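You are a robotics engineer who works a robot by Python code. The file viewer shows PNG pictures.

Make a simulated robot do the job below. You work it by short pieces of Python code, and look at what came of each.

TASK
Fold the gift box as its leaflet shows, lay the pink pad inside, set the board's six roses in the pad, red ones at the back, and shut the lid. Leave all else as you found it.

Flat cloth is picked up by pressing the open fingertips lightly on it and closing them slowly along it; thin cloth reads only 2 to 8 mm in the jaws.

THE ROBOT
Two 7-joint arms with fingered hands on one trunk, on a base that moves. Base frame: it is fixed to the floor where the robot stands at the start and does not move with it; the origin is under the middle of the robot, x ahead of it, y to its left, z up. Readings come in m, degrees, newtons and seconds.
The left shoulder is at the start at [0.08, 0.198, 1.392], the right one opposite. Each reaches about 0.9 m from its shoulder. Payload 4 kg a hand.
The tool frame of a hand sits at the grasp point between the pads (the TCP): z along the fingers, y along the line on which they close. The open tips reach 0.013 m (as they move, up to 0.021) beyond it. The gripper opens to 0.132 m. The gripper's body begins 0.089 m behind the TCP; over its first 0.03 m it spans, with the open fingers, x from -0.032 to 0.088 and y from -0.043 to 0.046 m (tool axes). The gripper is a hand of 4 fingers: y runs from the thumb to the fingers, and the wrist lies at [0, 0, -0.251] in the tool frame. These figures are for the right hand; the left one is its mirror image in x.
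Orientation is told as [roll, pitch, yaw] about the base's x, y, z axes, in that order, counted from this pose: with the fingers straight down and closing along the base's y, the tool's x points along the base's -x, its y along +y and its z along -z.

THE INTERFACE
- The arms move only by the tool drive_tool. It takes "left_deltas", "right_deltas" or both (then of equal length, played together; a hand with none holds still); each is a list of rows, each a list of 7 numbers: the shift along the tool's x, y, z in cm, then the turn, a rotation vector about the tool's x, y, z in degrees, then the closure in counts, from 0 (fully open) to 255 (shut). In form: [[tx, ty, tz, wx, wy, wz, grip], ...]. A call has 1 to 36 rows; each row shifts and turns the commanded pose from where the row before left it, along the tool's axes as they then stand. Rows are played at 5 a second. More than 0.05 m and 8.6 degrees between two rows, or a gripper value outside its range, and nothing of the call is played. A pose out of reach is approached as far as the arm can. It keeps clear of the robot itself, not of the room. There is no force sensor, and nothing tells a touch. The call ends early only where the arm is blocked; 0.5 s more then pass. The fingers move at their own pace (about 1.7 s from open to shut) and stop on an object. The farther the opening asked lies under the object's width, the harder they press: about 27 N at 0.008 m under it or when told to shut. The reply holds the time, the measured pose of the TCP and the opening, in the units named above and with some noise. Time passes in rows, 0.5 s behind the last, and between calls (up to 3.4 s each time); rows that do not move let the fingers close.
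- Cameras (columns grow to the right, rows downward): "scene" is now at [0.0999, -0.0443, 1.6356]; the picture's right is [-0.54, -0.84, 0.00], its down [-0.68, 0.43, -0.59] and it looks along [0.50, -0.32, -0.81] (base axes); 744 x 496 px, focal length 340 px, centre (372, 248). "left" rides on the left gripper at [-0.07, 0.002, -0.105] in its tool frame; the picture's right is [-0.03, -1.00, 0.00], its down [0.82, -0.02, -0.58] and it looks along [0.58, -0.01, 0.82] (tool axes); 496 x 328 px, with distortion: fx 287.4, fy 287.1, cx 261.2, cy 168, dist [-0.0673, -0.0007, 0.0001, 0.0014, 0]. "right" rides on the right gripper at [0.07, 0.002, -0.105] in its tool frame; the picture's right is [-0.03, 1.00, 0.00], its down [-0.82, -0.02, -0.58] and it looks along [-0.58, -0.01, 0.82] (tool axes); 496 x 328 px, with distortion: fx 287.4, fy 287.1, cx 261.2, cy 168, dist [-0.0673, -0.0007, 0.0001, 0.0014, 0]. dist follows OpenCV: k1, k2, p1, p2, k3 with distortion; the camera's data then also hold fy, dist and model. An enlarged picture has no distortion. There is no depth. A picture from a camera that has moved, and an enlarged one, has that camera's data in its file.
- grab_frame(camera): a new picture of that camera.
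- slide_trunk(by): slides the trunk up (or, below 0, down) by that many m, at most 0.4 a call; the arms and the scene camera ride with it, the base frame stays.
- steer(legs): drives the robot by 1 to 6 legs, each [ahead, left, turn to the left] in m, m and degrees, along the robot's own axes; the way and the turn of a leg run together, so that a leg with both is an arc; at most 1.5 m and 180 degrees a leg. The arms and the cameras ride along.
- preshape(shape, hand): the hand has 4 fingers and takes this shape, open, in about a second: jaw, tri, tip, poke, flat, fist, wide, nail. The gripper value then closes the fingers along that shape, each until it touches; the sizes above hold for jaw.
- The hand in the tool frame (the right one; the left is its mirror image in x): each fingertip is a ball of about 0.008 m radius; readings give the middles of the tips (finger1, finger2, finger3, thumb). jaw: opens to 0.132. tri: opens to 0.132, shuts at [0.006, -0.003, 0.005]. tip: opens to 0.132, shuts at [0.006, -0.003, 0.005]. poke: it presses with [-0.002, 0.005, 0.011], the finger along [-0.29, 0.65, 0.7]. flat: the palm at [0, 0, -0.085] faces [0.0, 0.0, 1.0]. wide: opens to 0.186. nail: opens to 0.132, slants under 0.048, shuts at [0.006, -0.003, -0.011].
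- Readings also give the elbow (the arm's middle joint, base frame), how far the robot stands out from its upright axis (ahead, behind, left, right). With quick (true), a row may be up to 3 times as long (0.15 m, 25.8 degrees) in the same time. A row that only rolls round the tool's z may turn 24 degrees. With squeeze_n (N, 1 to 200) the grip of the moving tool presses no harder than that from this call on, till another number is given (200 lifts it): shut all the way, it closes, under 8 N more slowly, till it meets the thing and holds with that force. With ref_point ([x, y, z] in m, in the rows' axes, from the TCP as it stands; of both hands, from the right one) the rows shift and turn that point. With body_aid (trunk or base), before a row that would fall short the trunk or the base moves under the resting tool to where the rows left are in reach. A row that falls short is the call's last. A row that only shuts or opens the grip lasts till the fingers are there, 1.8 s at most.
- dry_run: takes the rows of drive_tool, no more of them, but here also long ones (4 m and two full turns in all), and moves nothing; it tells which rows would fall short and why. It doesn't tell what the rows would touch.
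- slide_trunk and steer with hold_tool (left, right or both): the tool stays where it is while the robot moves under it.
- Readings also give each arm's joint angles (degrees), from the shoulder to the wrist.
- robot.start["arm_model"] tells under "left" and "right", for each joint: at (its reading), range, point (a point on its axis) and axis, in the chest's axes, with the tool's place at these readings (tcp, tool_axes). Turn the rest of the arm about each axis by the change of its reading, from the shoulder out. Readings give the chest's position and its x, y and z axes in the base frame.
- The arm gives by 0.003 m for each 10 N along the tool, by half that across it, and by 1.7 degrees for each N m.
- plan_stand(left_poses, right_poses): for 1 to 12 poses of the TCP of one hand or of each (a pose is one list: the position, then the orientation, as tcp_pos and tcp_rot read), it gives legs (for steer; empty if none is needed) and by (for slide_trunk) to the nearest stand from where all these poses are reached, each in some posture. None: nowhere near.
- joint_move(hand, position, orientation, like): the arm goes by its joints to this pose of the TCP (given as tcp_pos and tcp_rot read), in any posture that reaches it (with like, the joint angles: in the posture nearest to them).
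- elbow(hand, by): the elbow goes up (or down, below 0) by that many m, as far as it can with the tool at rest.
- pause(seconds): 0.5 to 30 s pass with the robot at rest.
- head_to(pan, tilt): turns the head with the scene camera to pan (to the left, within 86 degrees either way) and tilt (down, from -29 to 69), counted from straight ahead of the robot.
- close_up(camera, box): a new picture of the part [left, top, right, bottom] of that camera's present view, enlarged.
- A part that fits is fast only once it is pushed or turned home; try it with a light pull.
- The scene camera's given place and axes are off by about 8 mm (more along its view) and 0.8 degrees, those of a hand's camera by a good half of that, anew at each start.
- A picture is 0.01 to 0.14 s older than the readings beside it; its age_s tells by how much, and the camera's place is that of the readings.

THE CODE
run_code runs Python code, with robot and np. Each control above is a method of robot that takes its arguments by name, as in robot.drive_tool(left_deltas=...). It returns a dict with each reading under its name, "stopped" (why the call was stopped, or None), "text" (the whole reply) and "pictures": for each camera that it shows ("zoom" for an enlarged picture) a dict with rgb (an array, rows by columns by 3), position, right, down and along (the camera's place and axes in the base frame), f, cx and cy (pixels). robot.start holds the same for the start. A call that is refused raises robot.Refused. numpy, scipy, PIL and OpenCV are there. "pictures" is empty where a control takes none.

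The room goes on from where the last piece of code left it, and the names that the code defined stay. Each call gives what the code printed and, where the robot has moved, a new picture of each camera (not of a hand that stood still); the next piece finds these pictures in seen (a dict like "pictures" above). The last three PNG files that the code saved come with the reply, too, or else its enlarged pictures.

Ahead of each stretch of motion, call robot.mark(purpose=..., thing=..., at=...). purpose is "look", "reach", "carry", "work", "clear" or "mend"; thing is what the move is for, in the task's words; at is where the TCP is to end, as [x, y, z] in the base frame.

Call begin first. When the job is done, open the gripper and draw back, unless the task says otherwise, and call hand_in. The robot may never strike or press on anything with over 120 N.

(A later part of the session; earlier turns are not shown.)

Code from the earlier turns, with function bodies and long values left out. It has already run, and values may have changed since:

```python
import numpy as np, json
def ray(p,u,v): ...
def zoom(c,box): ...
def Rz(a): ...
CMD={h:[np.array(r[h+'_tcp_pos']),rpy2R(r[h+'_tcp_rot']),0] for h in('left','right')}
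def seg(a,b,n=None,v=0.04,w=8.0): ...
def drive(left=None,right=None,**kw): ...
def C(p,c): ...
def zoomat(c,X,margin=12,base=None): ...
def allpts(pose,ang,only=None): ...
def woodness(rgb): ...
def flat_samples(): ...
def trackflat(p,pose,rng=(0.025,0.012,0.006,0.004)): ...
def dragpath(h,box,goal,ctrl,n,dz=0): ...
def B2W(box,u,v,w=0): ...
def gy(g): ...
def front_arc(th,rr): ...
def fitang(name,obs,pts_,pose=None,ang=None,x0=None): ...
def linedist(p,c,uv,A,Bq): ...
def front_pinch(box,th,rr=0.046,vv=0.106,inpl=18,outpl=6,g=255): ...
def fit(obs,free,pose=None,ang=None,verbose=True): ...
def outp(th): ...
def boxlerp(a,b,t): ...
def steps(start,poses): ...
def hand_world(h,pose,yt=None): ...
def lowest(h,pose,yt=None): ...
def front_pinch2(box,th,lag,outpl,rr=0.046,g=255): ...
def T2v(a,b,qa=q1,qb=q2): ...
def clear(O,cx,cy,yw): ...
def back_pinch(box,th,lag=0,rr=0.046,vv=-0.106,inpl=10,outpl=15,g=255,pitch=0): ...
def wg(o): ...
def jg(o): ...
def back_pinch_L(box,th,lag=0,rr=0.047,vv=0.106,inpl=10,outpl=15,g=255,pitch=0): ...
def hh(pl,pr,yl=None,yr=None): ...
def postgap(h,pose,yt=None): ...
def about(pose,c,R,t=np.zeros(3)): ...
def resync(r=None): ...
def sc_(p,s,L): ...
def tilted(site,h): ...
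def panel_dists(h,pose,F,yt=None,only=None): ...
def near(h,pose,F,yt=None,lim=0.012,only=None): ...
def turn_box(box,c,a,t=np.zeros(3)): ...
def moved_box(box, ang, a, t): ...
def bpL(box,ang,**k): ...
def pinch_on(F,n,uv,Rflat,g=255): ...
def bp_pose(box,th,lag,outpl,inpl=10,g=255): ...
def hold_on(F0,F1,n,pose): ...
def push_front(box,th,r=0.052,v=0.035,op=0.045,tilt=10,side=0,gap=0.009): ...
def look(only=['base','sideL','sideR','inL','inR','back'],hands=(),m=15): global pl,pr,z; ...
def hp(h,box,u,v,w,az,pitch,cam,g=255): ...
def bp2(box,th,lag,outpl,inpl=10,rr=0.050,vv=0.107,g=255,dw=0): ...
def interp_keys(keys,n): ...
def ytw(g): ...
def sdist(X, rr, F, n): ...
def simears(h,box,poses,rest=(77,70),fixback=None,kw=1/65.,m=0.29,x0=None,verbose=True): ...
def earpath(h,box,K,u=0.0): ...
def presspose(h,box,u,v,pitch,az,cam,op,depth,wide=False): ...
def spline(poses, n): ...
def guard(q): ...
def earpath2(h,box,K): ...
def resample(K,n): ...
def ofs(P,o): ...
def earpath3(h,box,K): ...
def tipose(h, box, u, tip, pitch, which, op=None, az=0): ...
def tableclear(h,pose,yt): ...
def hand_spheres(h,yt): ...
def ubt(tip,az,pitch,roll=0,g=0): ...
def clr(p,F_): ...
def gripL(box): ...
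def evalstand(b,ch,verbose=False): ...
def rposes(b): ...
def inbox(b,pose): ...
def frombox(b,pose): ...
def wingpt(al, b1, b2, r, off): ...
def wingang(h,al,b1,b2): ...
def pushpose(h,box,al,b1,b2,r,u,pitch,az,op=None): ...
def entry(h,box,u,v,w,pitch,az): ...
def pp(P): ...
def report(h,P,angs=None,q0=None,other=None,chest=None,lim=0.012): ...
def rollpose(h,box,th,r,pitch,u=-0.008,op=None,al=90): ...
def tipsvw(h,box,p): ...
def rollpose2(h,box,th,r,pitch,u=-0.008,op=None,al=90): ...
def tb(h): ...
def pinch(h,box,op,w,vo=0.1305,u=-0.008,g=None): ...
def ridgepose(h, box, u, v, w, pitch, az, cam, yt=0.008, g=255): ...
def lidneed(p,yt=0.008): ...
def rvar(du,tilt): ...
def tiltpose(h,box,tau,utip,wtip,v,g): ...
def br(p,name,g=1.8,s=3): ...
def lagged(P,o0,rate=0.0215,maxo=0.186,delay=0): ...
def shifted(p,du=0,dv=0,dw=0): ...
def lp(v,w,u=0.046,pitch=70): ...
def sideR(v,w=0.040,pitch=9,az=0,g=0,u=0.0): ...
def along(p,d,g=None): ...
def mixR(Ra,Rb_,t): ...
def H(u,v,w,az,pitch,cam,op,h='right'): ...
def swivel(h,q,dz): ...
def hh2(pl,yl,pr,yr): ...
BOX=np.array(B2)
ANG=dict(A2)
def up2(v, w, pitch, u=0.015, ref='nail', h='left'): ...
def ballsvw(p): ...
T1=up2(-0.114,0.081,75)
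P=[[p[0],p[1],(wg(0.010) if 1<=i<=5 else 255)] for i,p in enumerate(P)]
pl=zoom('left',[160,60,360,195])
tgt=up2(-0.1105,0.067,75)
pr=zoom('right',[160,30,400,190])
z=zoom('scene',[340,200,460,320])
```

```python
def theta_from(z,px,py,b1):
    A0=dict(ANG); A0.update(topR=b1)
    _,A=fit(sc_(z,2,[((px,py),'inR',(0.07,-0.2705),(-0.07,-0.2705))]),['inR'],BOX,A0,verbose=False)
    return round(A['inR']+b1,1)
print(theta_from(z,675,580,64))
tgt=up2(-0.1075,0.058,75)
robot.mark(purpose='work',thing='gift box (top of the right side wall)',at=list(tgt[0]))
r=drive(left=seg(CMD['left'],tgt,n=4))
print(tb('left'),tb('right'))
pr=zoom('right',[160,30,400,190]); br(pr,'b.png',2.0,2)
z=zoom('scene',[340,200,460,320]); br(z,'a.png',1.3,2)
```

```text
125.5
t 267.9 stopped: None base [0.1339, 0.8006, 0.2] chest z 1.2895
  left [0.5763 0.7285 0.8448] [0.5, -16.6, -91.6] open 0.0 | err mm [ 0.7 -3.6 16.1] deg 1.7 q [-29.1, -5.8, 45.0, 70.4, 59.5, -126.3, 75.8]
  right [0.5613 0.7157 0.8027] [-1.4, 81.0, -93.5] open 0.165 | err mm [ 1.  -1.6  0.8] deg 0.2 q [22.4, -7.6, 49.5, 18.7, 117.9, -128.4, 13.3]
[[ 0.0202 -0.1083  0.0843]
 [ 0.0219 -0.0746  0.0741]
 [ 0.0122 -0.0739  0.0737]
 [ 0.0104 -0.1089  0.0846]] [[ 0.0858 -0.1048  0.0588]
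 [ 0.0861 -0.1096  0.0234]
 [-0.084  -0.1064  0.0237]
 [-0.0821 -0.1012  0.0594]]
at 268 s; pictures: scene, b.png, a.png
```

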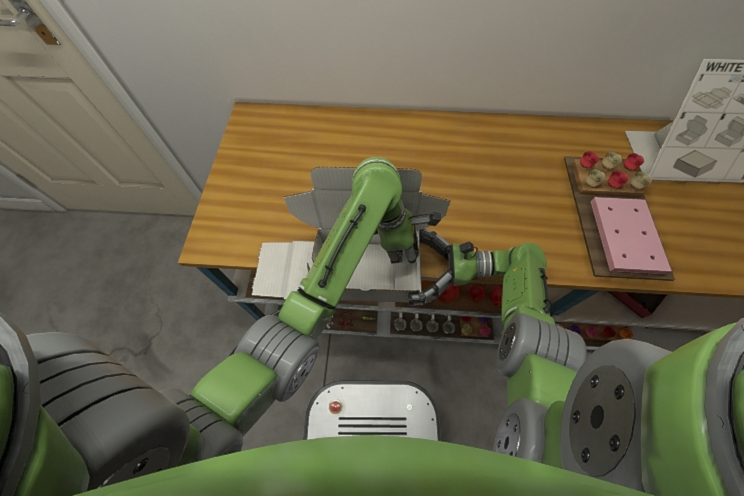

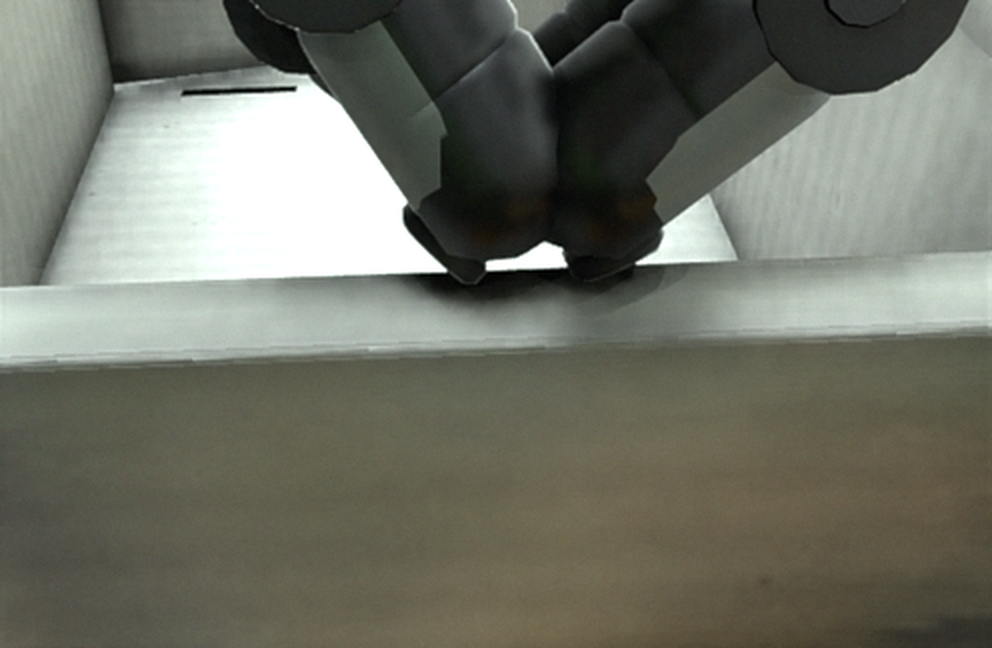

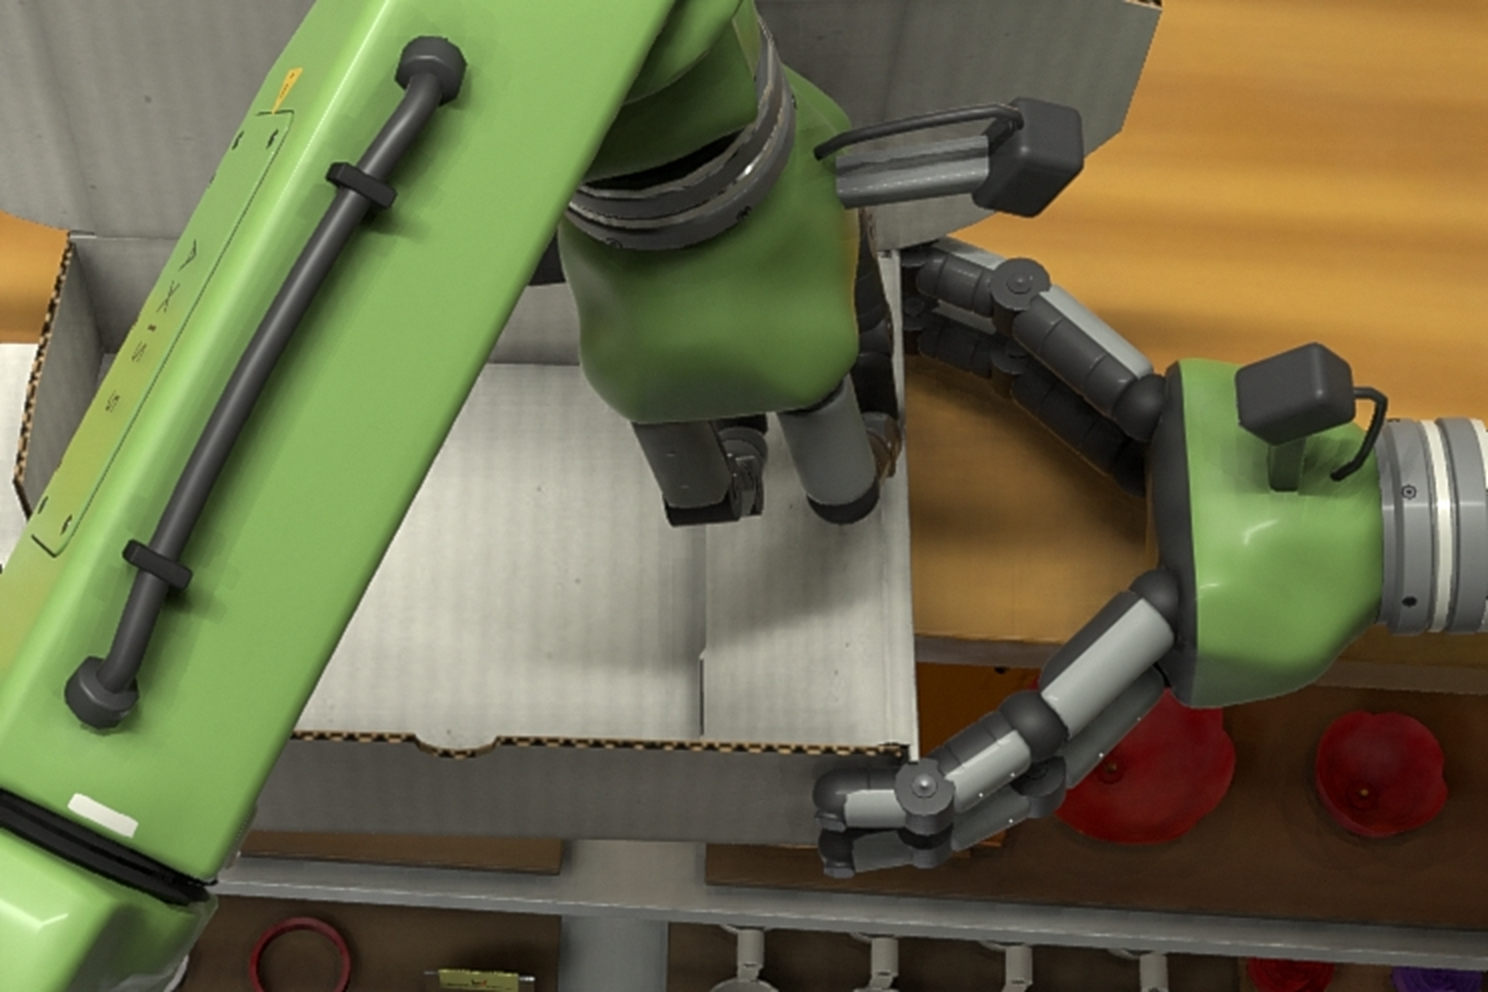

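```python
print(theta_from(z,706,580,76))
tgt=up2(-0.1057,0.0505,75)
robot.mark(purpose='work',thing='gift box (top of the right side wall)',at=list(tgt[0]))
r=drive(left=seg(CMD['left'],tgt,n=4))
print(tb('left'),tb('right'))
pr=zoom('right',[160,30,400,190]); br(pr,'b.png',2.0,2)
z=zoom('scene',[340,200,460,320]); br(z,'a.png',1.3,2)
```

```text
137.7
t 268.9 stopped: None base [0.1339, 0.8005, 0.2] chest z 1.2896
  left [0.5756 0.7287 0.8442] [0.9, -17.4, -91.6] open 0.0 | err mm [ 0.  -5.2 23. ] deg 2.6 q [-28.5, -6.2, 44.7, 71.0, 59.5, -125.2, 74.6]
  right [0.5611 0.7157 0.8029] [-1.4, 81.0, -93.5] open 0.1651 | err mm [ 0.8 -1.6  1. ] deg 0.2 q [22.4, -7.4, 49.4, 18.6, 117.9, -128.5, 13.3]
[[ 0.0195 -0.108   0.084 ]
 [ 0.0212 -0.0745  0.0733]
 [ 0.0115 -0.0738  0.0728]
 [ 0.0103 -0.1105  0.0849]] [[ 0.0856 -0.1048  0.059 ]
 [ 0.0859 -0.1096  0.0236]
 [-0.0831 -0.1069  0.0237]
 [-0.0821 -0.1023  0.0601]]
at 269 s; pictures: scene, b.png, a.png
```

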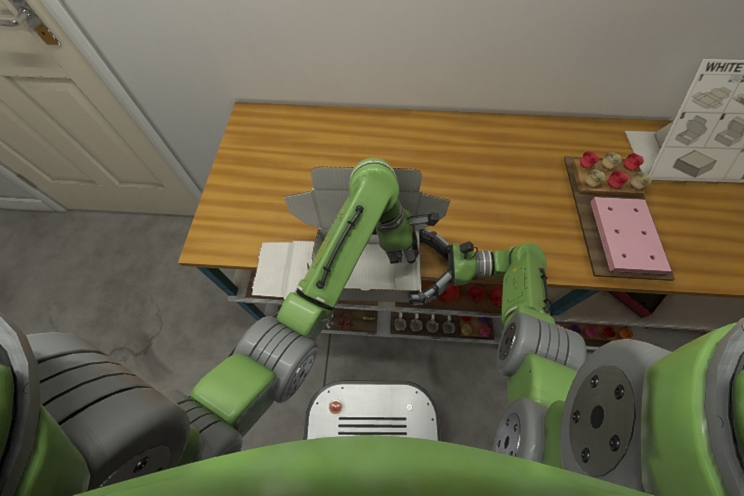

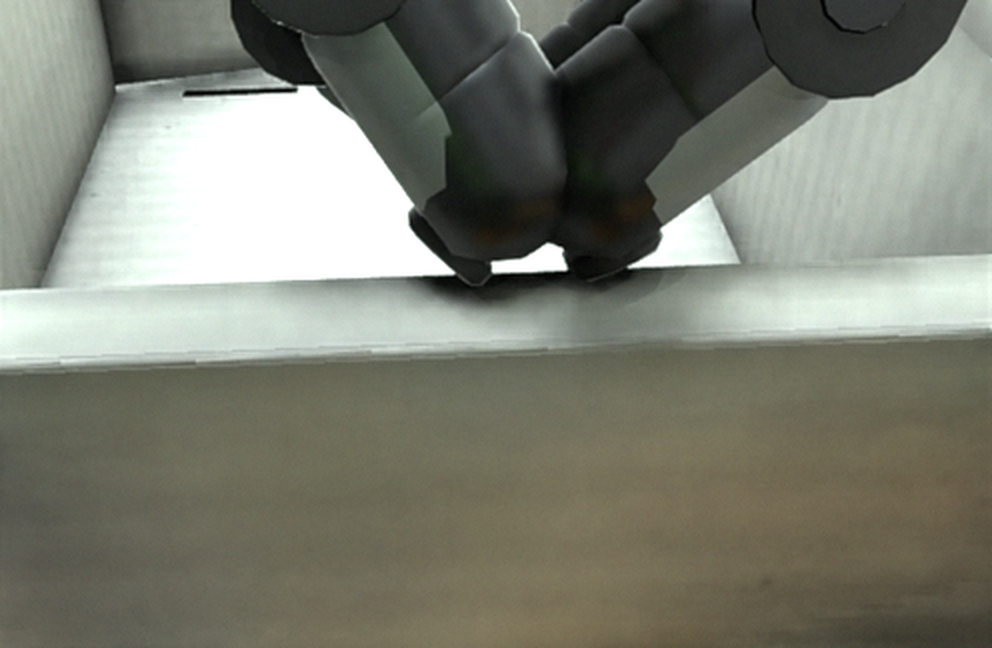

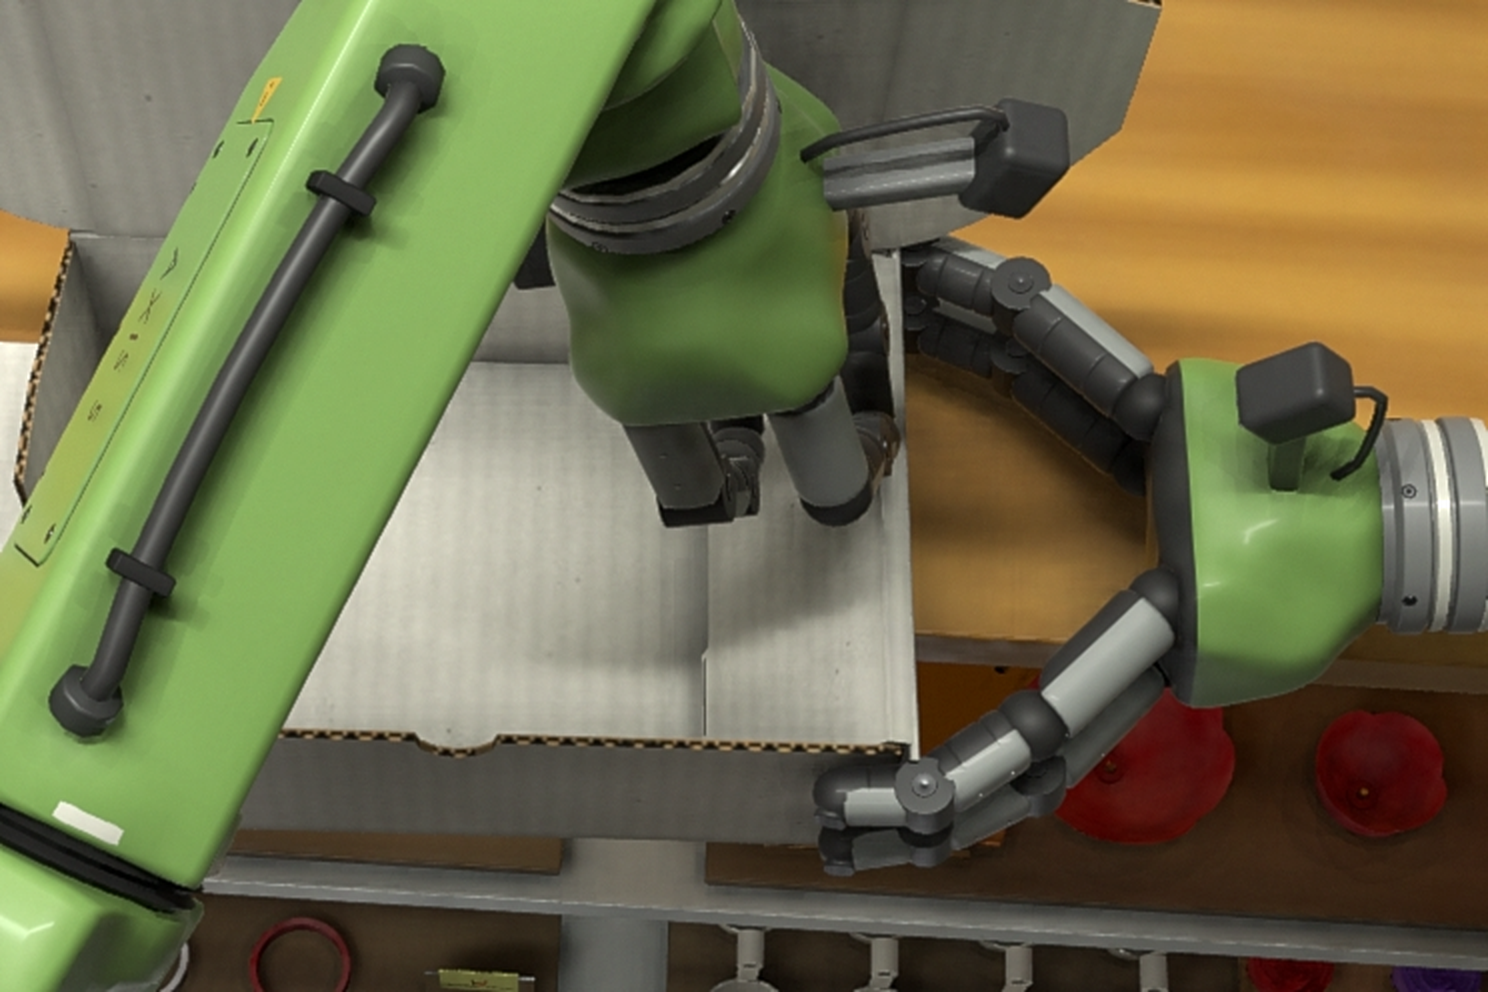

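```python
p1=zoom('right',[0,85,90,145]); br(p1,'a.png',2.0,2)
p2=zoom('right',[406,70,496,130]); br(p2,'b.png',2.2,2)
p3=zoom('left',[406,75,496,135]); br(p3,'c.png',1.8,2)
```

```text
at 269 s; pictures: a.png, b.png, c.png
```

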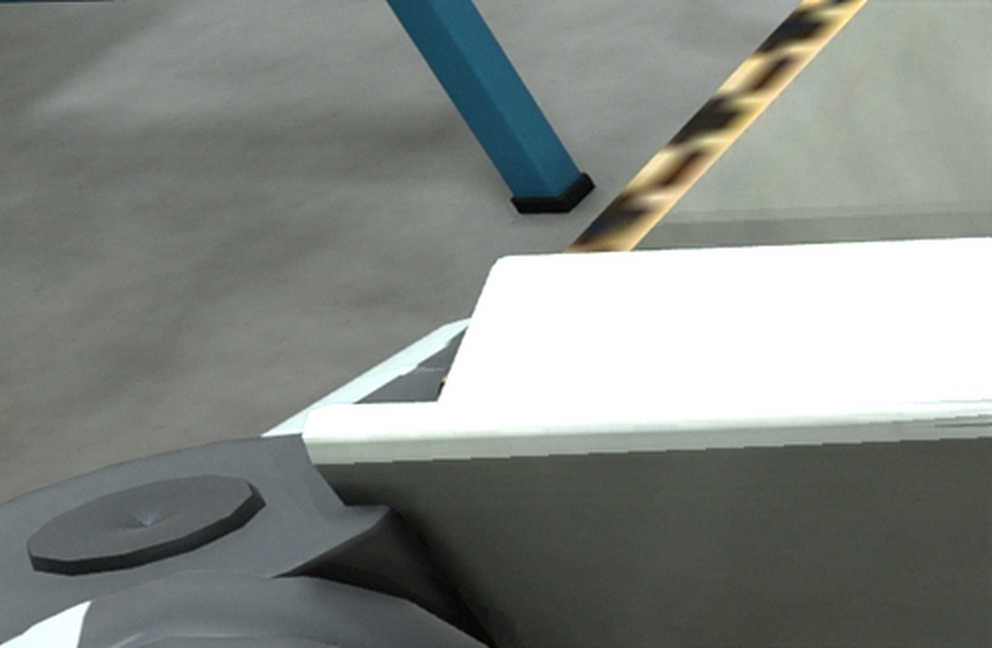

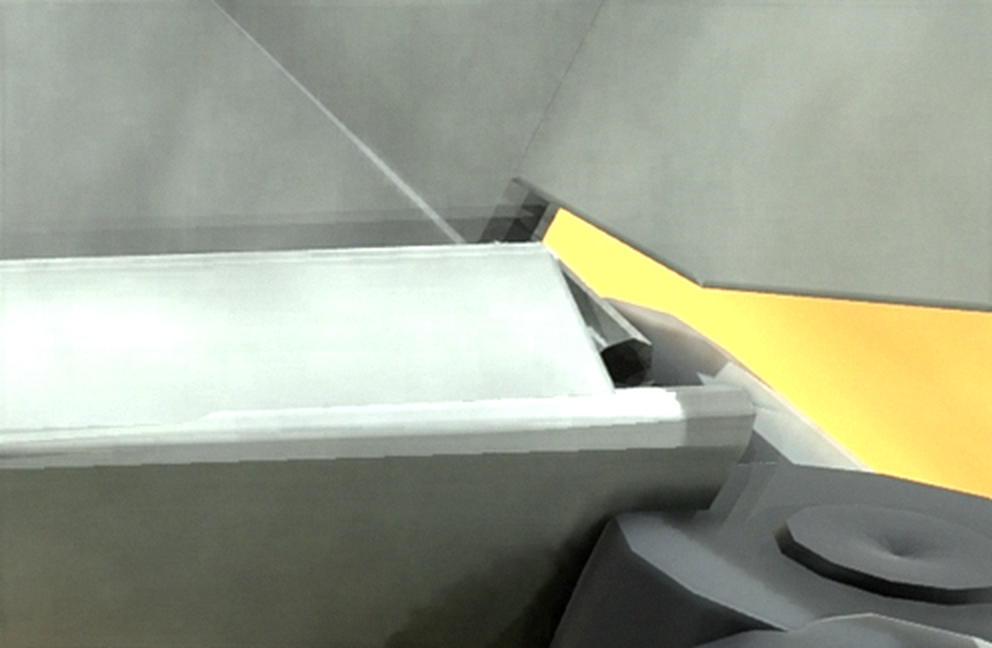

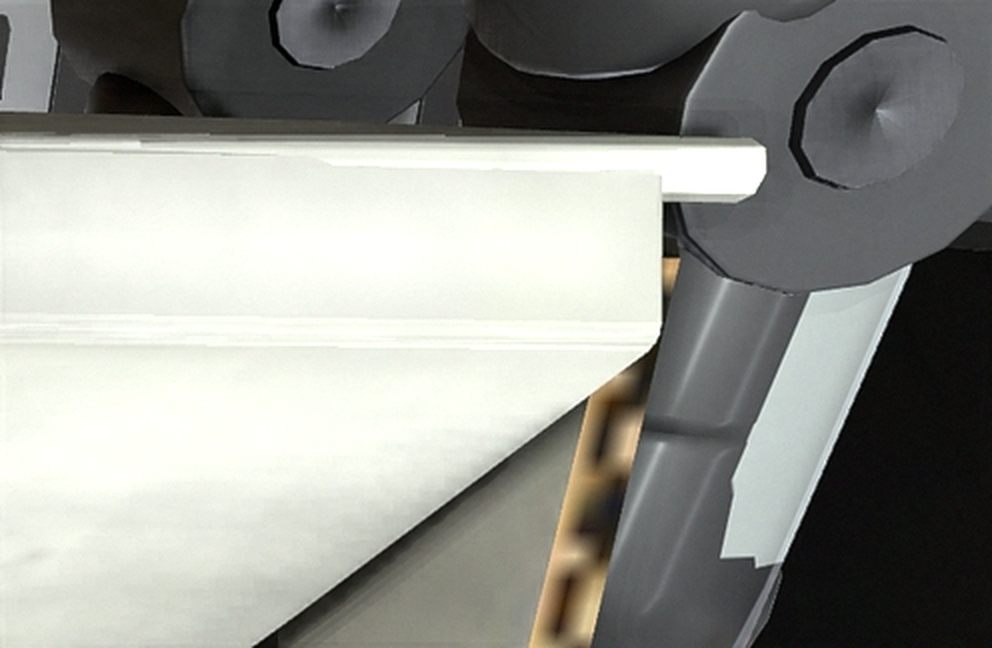

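```python
Rb_=Rz(BOX[3])
def rayb(p,cam,x,y,s=2):
    c,d=ray(C(p,cam),x/s,y/s); return Rb_.T@(c-BOX[:3]), Rb_.T@d
def ang_line(p,cam,a,b):
    c,d1=rayb(p,cam,*a); _,d2=rayb(p,cam,*b); n=np.cross(d1,d2)
    # direction (0,sin,cos) in the plane
    return np.degrees(np.arctan2(-n[2],n[1]))%180
print('b1 right cam front',ang_line(p1,'right',(438,402),(494,263)))
print('b1 right cam back',ang_line(p2,'right',(615,390),(552,255)))
print('b1 left cam front',ang_line(p3,'left',(661,177),(661,322)))
print('front top edge (90 expected)',ang_line(p1,'right',(630,250),(866,0)),ang_line(p3,'left',(678,270),(594,645)))
print('inner edge',ang_line(p3,'left',(655,345),(255,645)))
def trib(o1,o2):
    (c1,d1),(c2,d2)=rayb(*o1),rayb(*o2)
    t=np.linalg.lstsq(np.c_[d1,-d2],c2-c1,rcond=None)[0]
    A,B=c1+t[0]*d1,c2+t[1]*d2
    return np.round((A+B)*500,1),round(np.linalg.norm(A-B)*1000,1)
print('strip front inner corner',trib((p1,'right',494,263),(p3,'left',661,322)))
print('side wall front top',trib((p1,'right',306,425),(p3,'left',764,150)))
def onw(o,w):
    c,d=rayb(*o); t=(w-c[2])/d[2]; return np.round((c+t*d)*1000,1)
for w in (0.070,0.072,0.074):
    print(w,'front wall top: inner',onw((p1,'right',630,250),w),onw((p3,'left',560,520),w),'outer',onw((p1,'right',565,252),w),onw((p3,'left',620,520),w))
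print(rayb(p1,'right',0,0)[0],rayb(p3,'left',0,0)[0])
```

```text
b1 right cam front 70.93047855367492
b1 right cam back 71.82786093761274
b1 left cam front 70.64571745513338
front top edge (90 expected) 90.15142416196575 88.52732220657563
inner edge 143.24909682259346
strip front inner corner (array([ -74.5, -112.2,   74.5]), np.float64(1.2))
side wall front top (array([ -78.8, -119.1,   72.3]), np.float64(1.1))
0.07 front wall top: inner [ -75.2 -104.3   70. ] [ -76.1 -103.4   70. ] outer [ -77.8 -104.3   70. ] [ -78.8 -103.4   70. ]
0.072 front wall top: inner [ -72.3 -107.7   72. ] [ -74.7 -103.6   72. ] outer [ -74.9 -107.7   72. ] [ -77.3 -103.7   72. ]
0.074 front wall top: inner [ -69.5 -111.1   74. ] [ -73.3 -103.9   74. ] outer [ -72.  -111.1   74. ] [ -75.9 -104.    74. ]
[ 0.0048 -0.2002  0.1263] [ 0.0124 -0.1216  0.1961]
at 269 s; pictures: none, as the robot has not moved
```

```python
p4=zoom('left',[85,65,175,125]); br(p4,'a.png',2.6,2)
p5=zoom('scene',[398,278,428,298]); br(p5,'b.png',1.4,2)
p6=zoom('right',[150,0,340,70]); br(p6,'c.png',1.8,2)
```

```text
at 269 s; pictures: a.png, b.png, c.png
```

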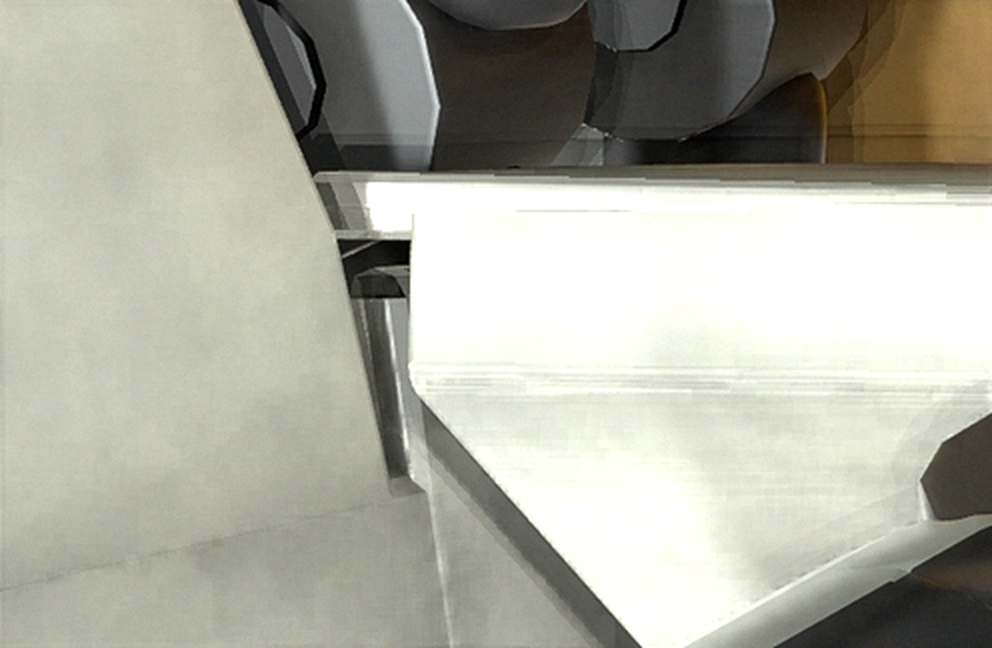

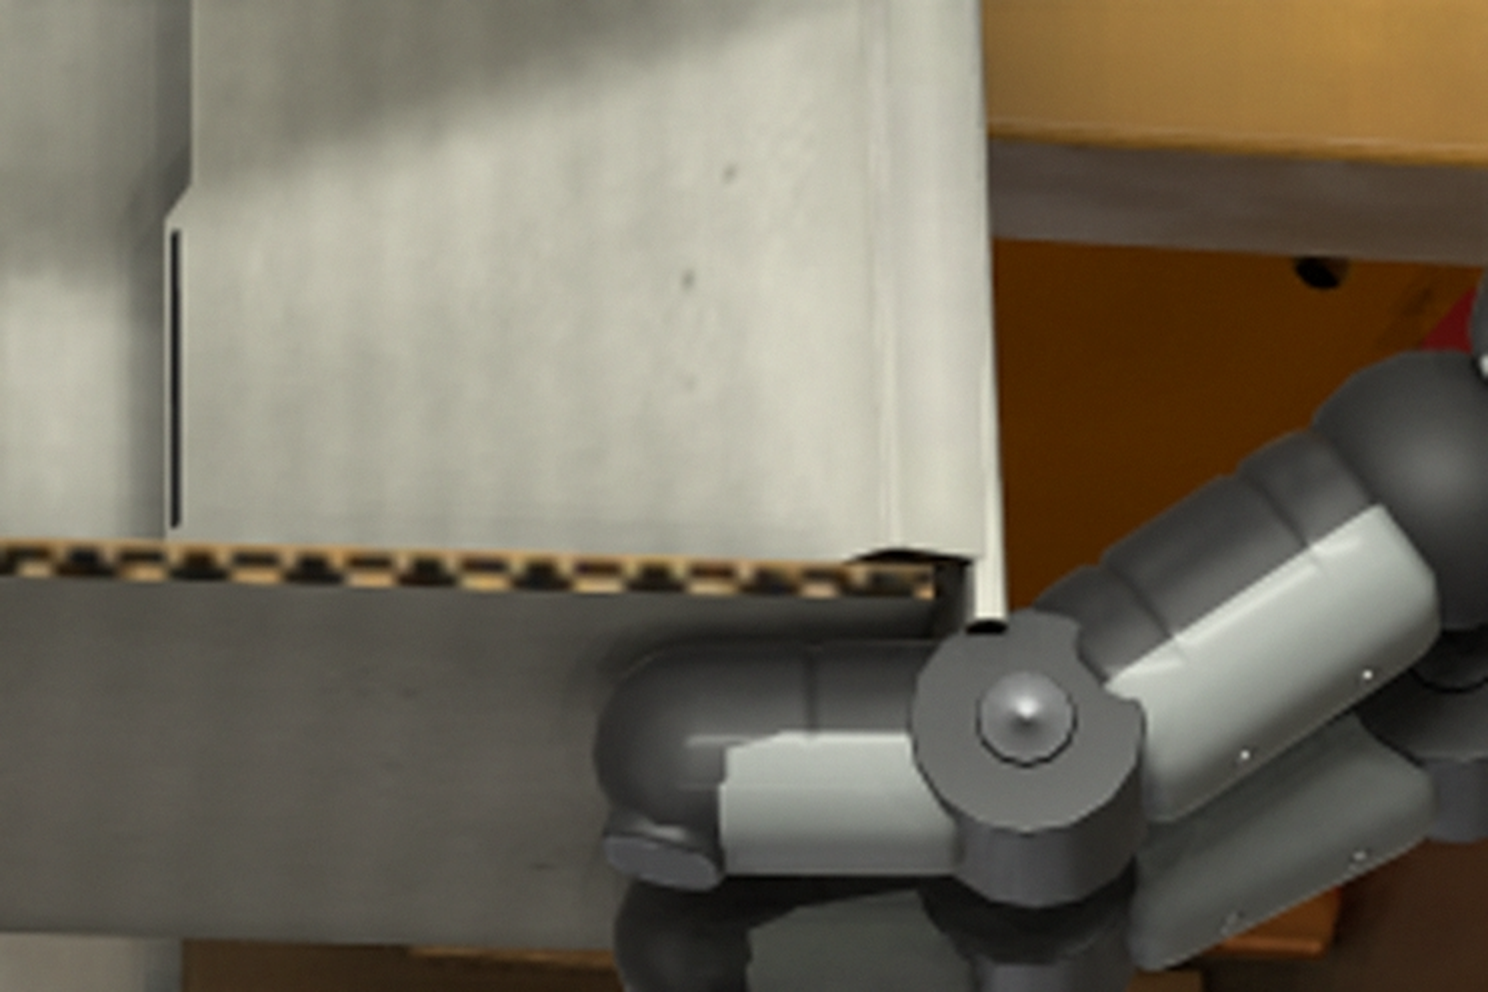

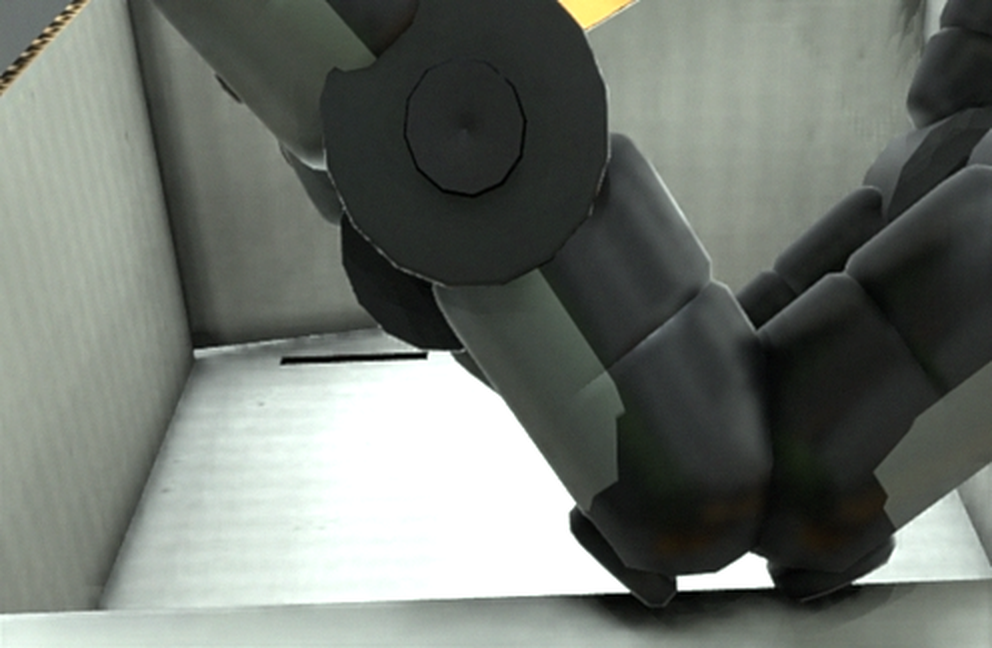

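```python
def b1now():
    global p1,p2,p3
    p3=zoom('left',[406,75,496,135]); br(p3,'c.png',1.8,2)
tgt=up2(-0.1105,0.067,75)
Lp=seg(CMD['left'],tgt,n=3); Lp+= [tgt]*3
Rp=[CMD['right']]*2+[[CMD['right'][0],CMD['right'][1],wg(0.169)]]*4
t2=up2(-0.1075,0.058,75)
Lp+=seg(tgt,t2,n=4)
robot.mark(purpose='work',thing='gift box (top of the right side wall)',at=list(t2[0]))
r=drive(left=Lp,right=Rp)
print(tb('left'),tb('right'))
p1=zoom('right',[0,85,90,145]); br(p1,'b.png',1.3,2)
p3=zoom('left',[406,75,496,135]); br(p3,'c.png',1.5,2)
z=zoom('scene',[340,200,460,320]); br(z,'a.png',1.3,2)
```

```text
t 271.4 stopped: None base [0.1339, 0.8006, 0.2] chest z 1.2902
  left [0.5764 0.73   0.8407] [0.4, -16.4, -91.4] open 0.0 | err mm [ 0.8 -2.1 12. ] deg 1.5 q [-29.0, -5.8, 45.1, 69.9, 59.0, -125.8, 75.4]
  right [0.5613 0.716  0.8028] [-0.9, 80.8, -93.0] open 0.1685 | err mm [ 1.  -1.3  0.9] deg 0.3 q [22.4, -8.0, 49.8, 19.0, 117.9, -128.4, 13.4]
[[ 0.0203 -0.1068  0.0801]
 [ 0.0219 -0.073   0.07  ]
 [ 0.0122 -0.0724  0.0697]
 [ 0.0118 -0.108   0.0808]] [[ 0.0893 -0.1067  0.0593]
 [ 0.0893 -0.1111  0.0235]
 [-0.0845 -0.1076  0.0241]
 [-0.0838 -0.1038  0.0598]]
at 271 s; pictures: scene, right, b.png, c.png, a.png
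```

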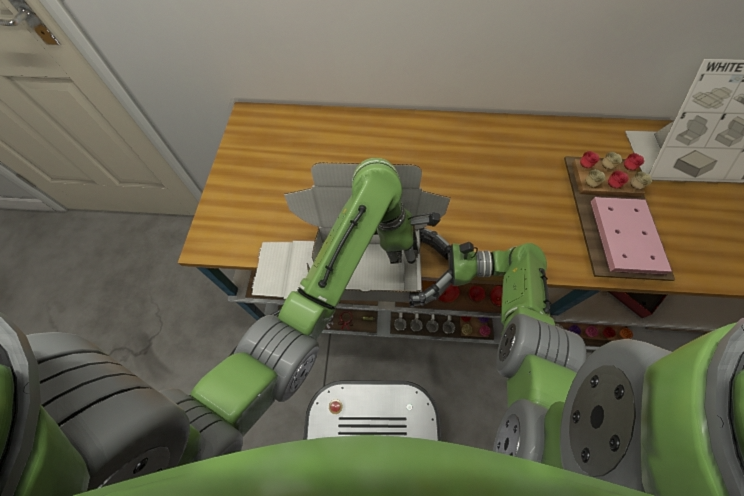

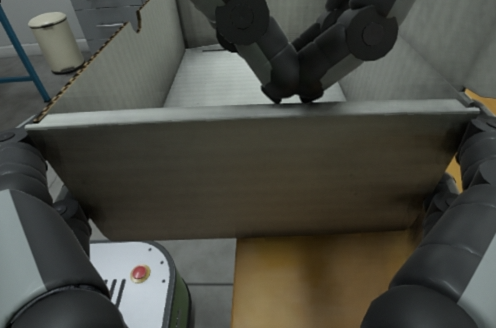

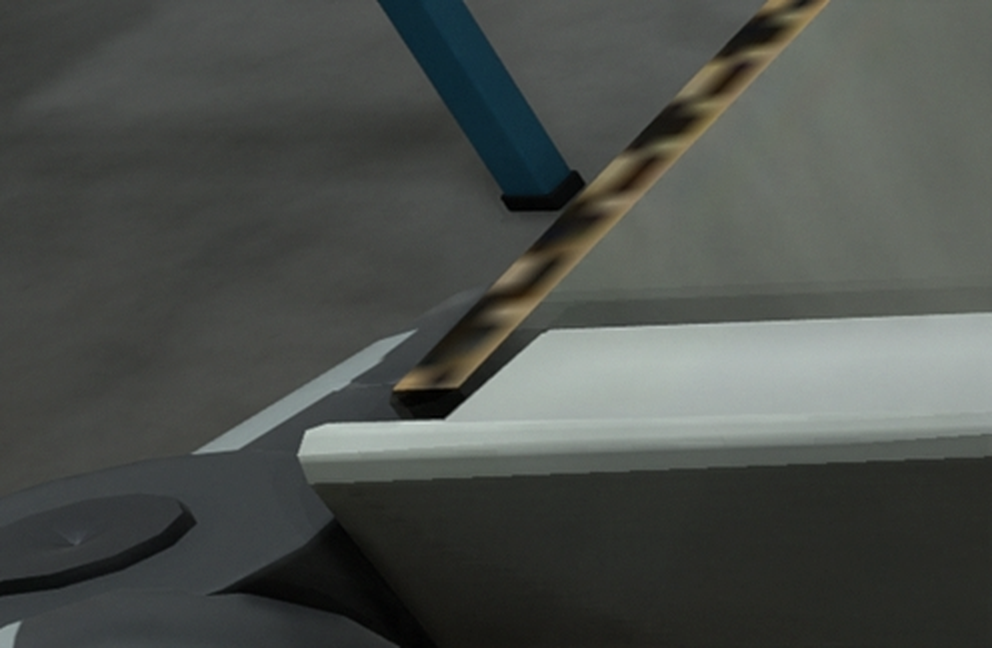

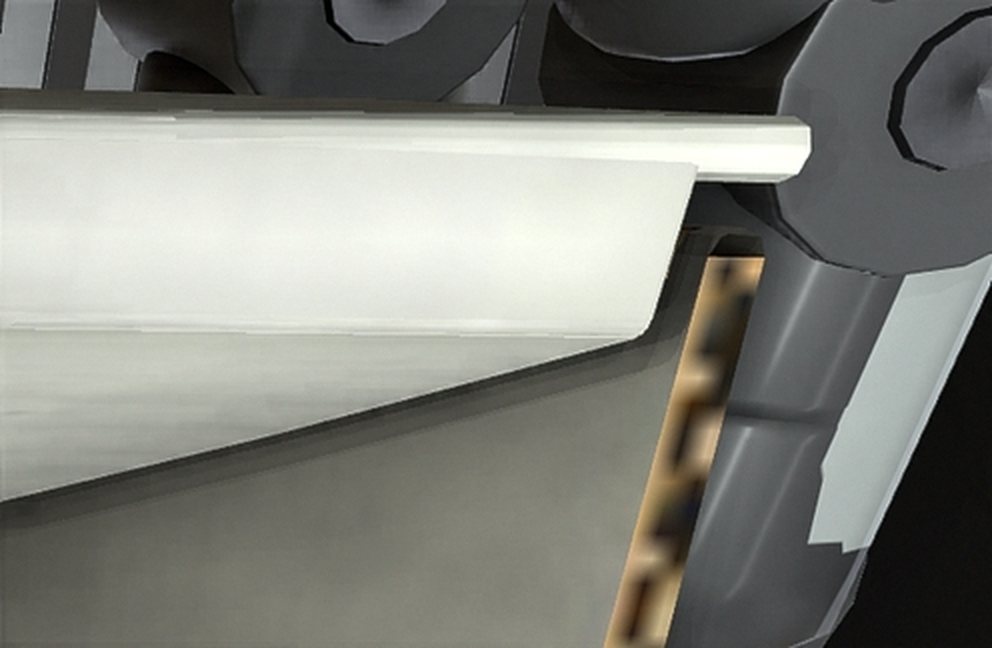

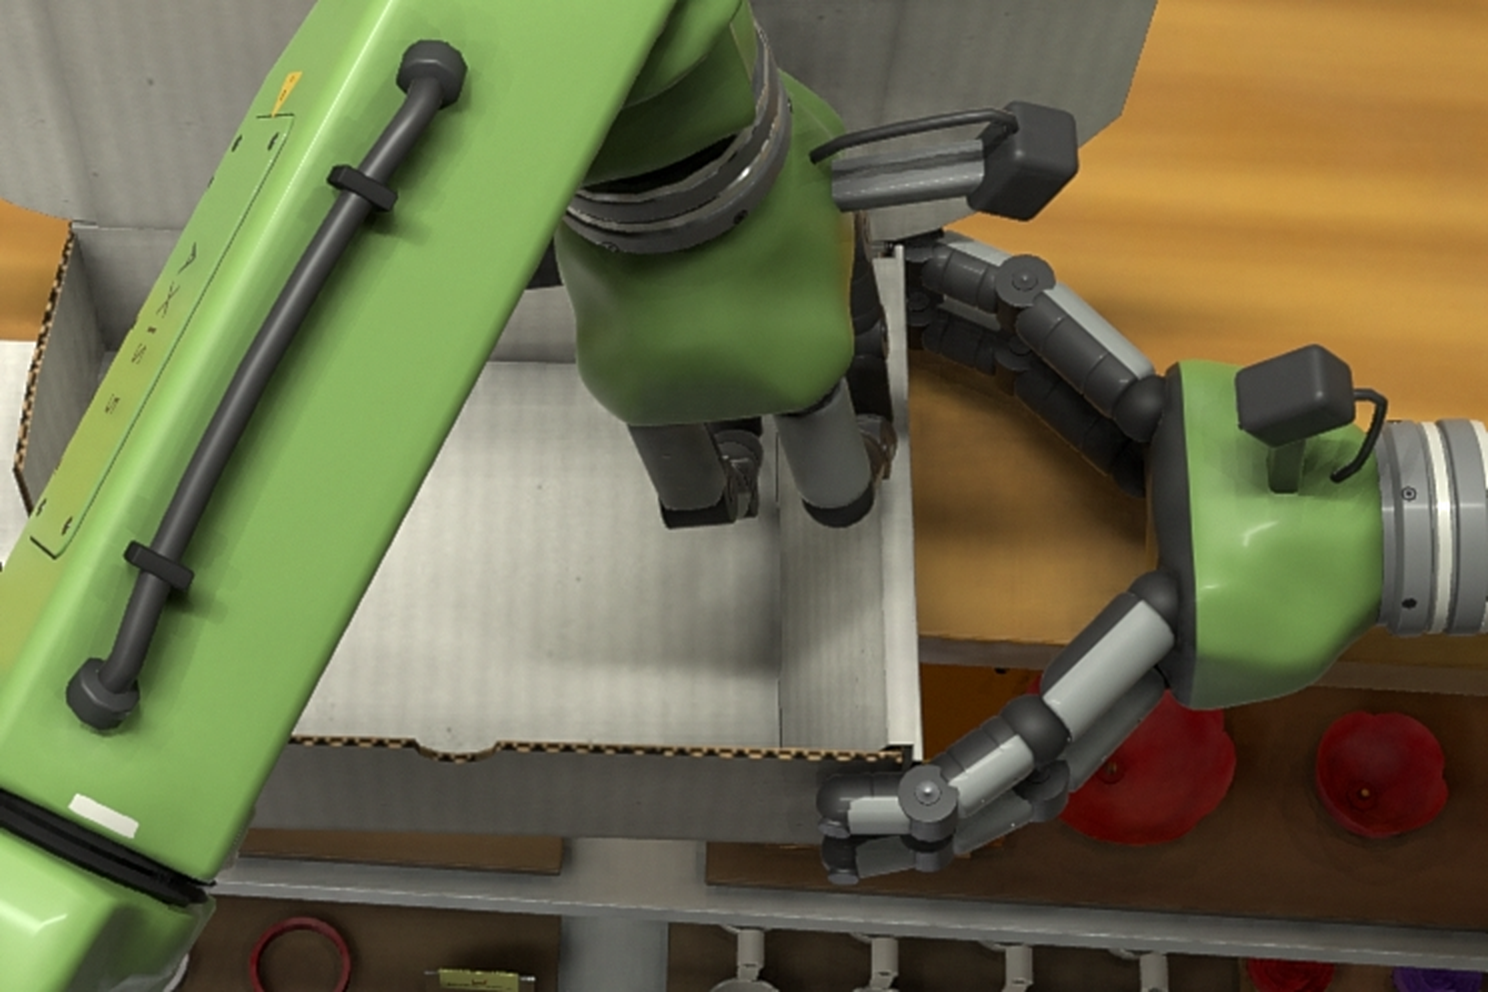

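```python
print('b1',ang_line(p1,'right',(445,418),(540,330)),ang_line(p3,'left',(696,167),(651,325)))
print('inner edge',ang_line(p3,'left',(640,338),(0,502)))
print('side wall edge',ang_line(p1,'right',(310,483),(436,647)))
print(theta_from(z,779,600,97))
p=robot.grab_frame(camera='left')['pictures']['left']; br(p,'a.png',1.7,2)
p=zoom('left',[130,120,390,292]); br(p,'b.png',1.7,2)
```

```text
b1 92.99811835166236 92.26505700783986
inner edge 162.90318213365666
side wall edge 0.7711789086890803
159.3
at 271 s; pictures: a.png, b.png
```

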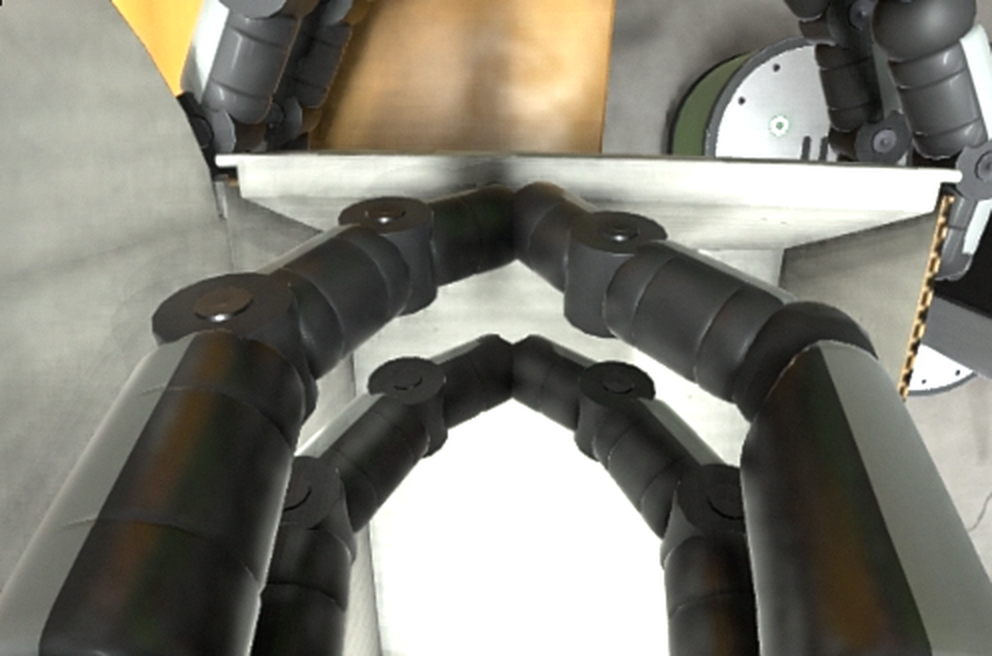

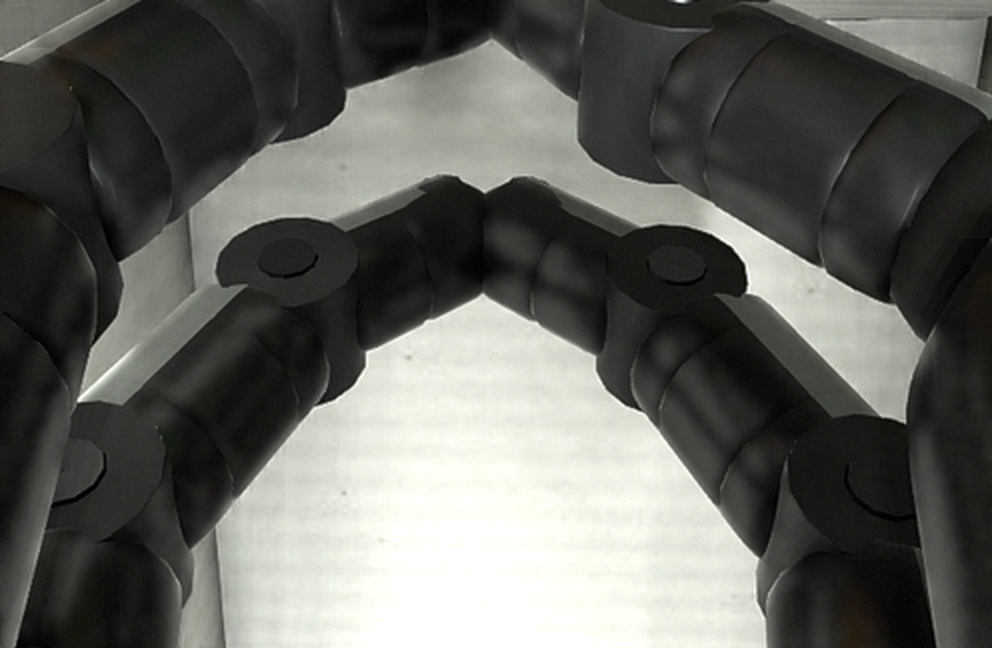

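```python
tgt=up2(-0.1077,0.0515,75)
robot.mark(purpose='work',thing='gift box (top of the right side wall)',at=list(tgt[0]))
r=drive(left=seg(CMD['left'],tgt,n=3)+[tgt]*2)
print(tb('left'),tb('right'))
p1=zoom('right',[0,85,90,145]); br(p1,'b.png',1.3,2)
p3=zoom('left',[406,75,496,135]); br(p3,'c.png',1.5,2)
z=zoom('scene',[340,200,460,320]); br(z,'a.png',1.3,2)
```

```text
t 272.9 stopped: None base [0.1339, 0.8006, 0.2] chest z 1.2906
  left [0.5776 0.7288 0.841 ] [0.8, -17.2, -91.4] open 0.0 | err mm [ 2.  -3.1 18.8] deg 2.3 q [-28.7, -6.0, 44.8, 70.3, 58.9, -124.7, 74.5]
  right [0.5616 0.7158 0.8032] [-1.1, 80.8, -93.2] open 0.1686 | err mm [ 1.3 -1.5  1.3] deg 0.3 q [22.5, -7.7, 49.7, 18.8, 117.9, -128.4, 13.4]
[[ 0.0216 -0.1079  0.0807]
 [ 0.0231 -0.0743  0.0701]
 [ 0.0134 -0.0737  0.0697]
 [ 0.0131 -0.1091  0.0813]] [[ 0.0887 -0.1065  0.0595]
 [ 0.0887 -0.1115  0.0239]
 [-0.0842 -0.1078  0.0245]
 [-0.0835 -0.104   0.0602]]
at 273 s; pictures: scene, b.png, c.png, a.png
```

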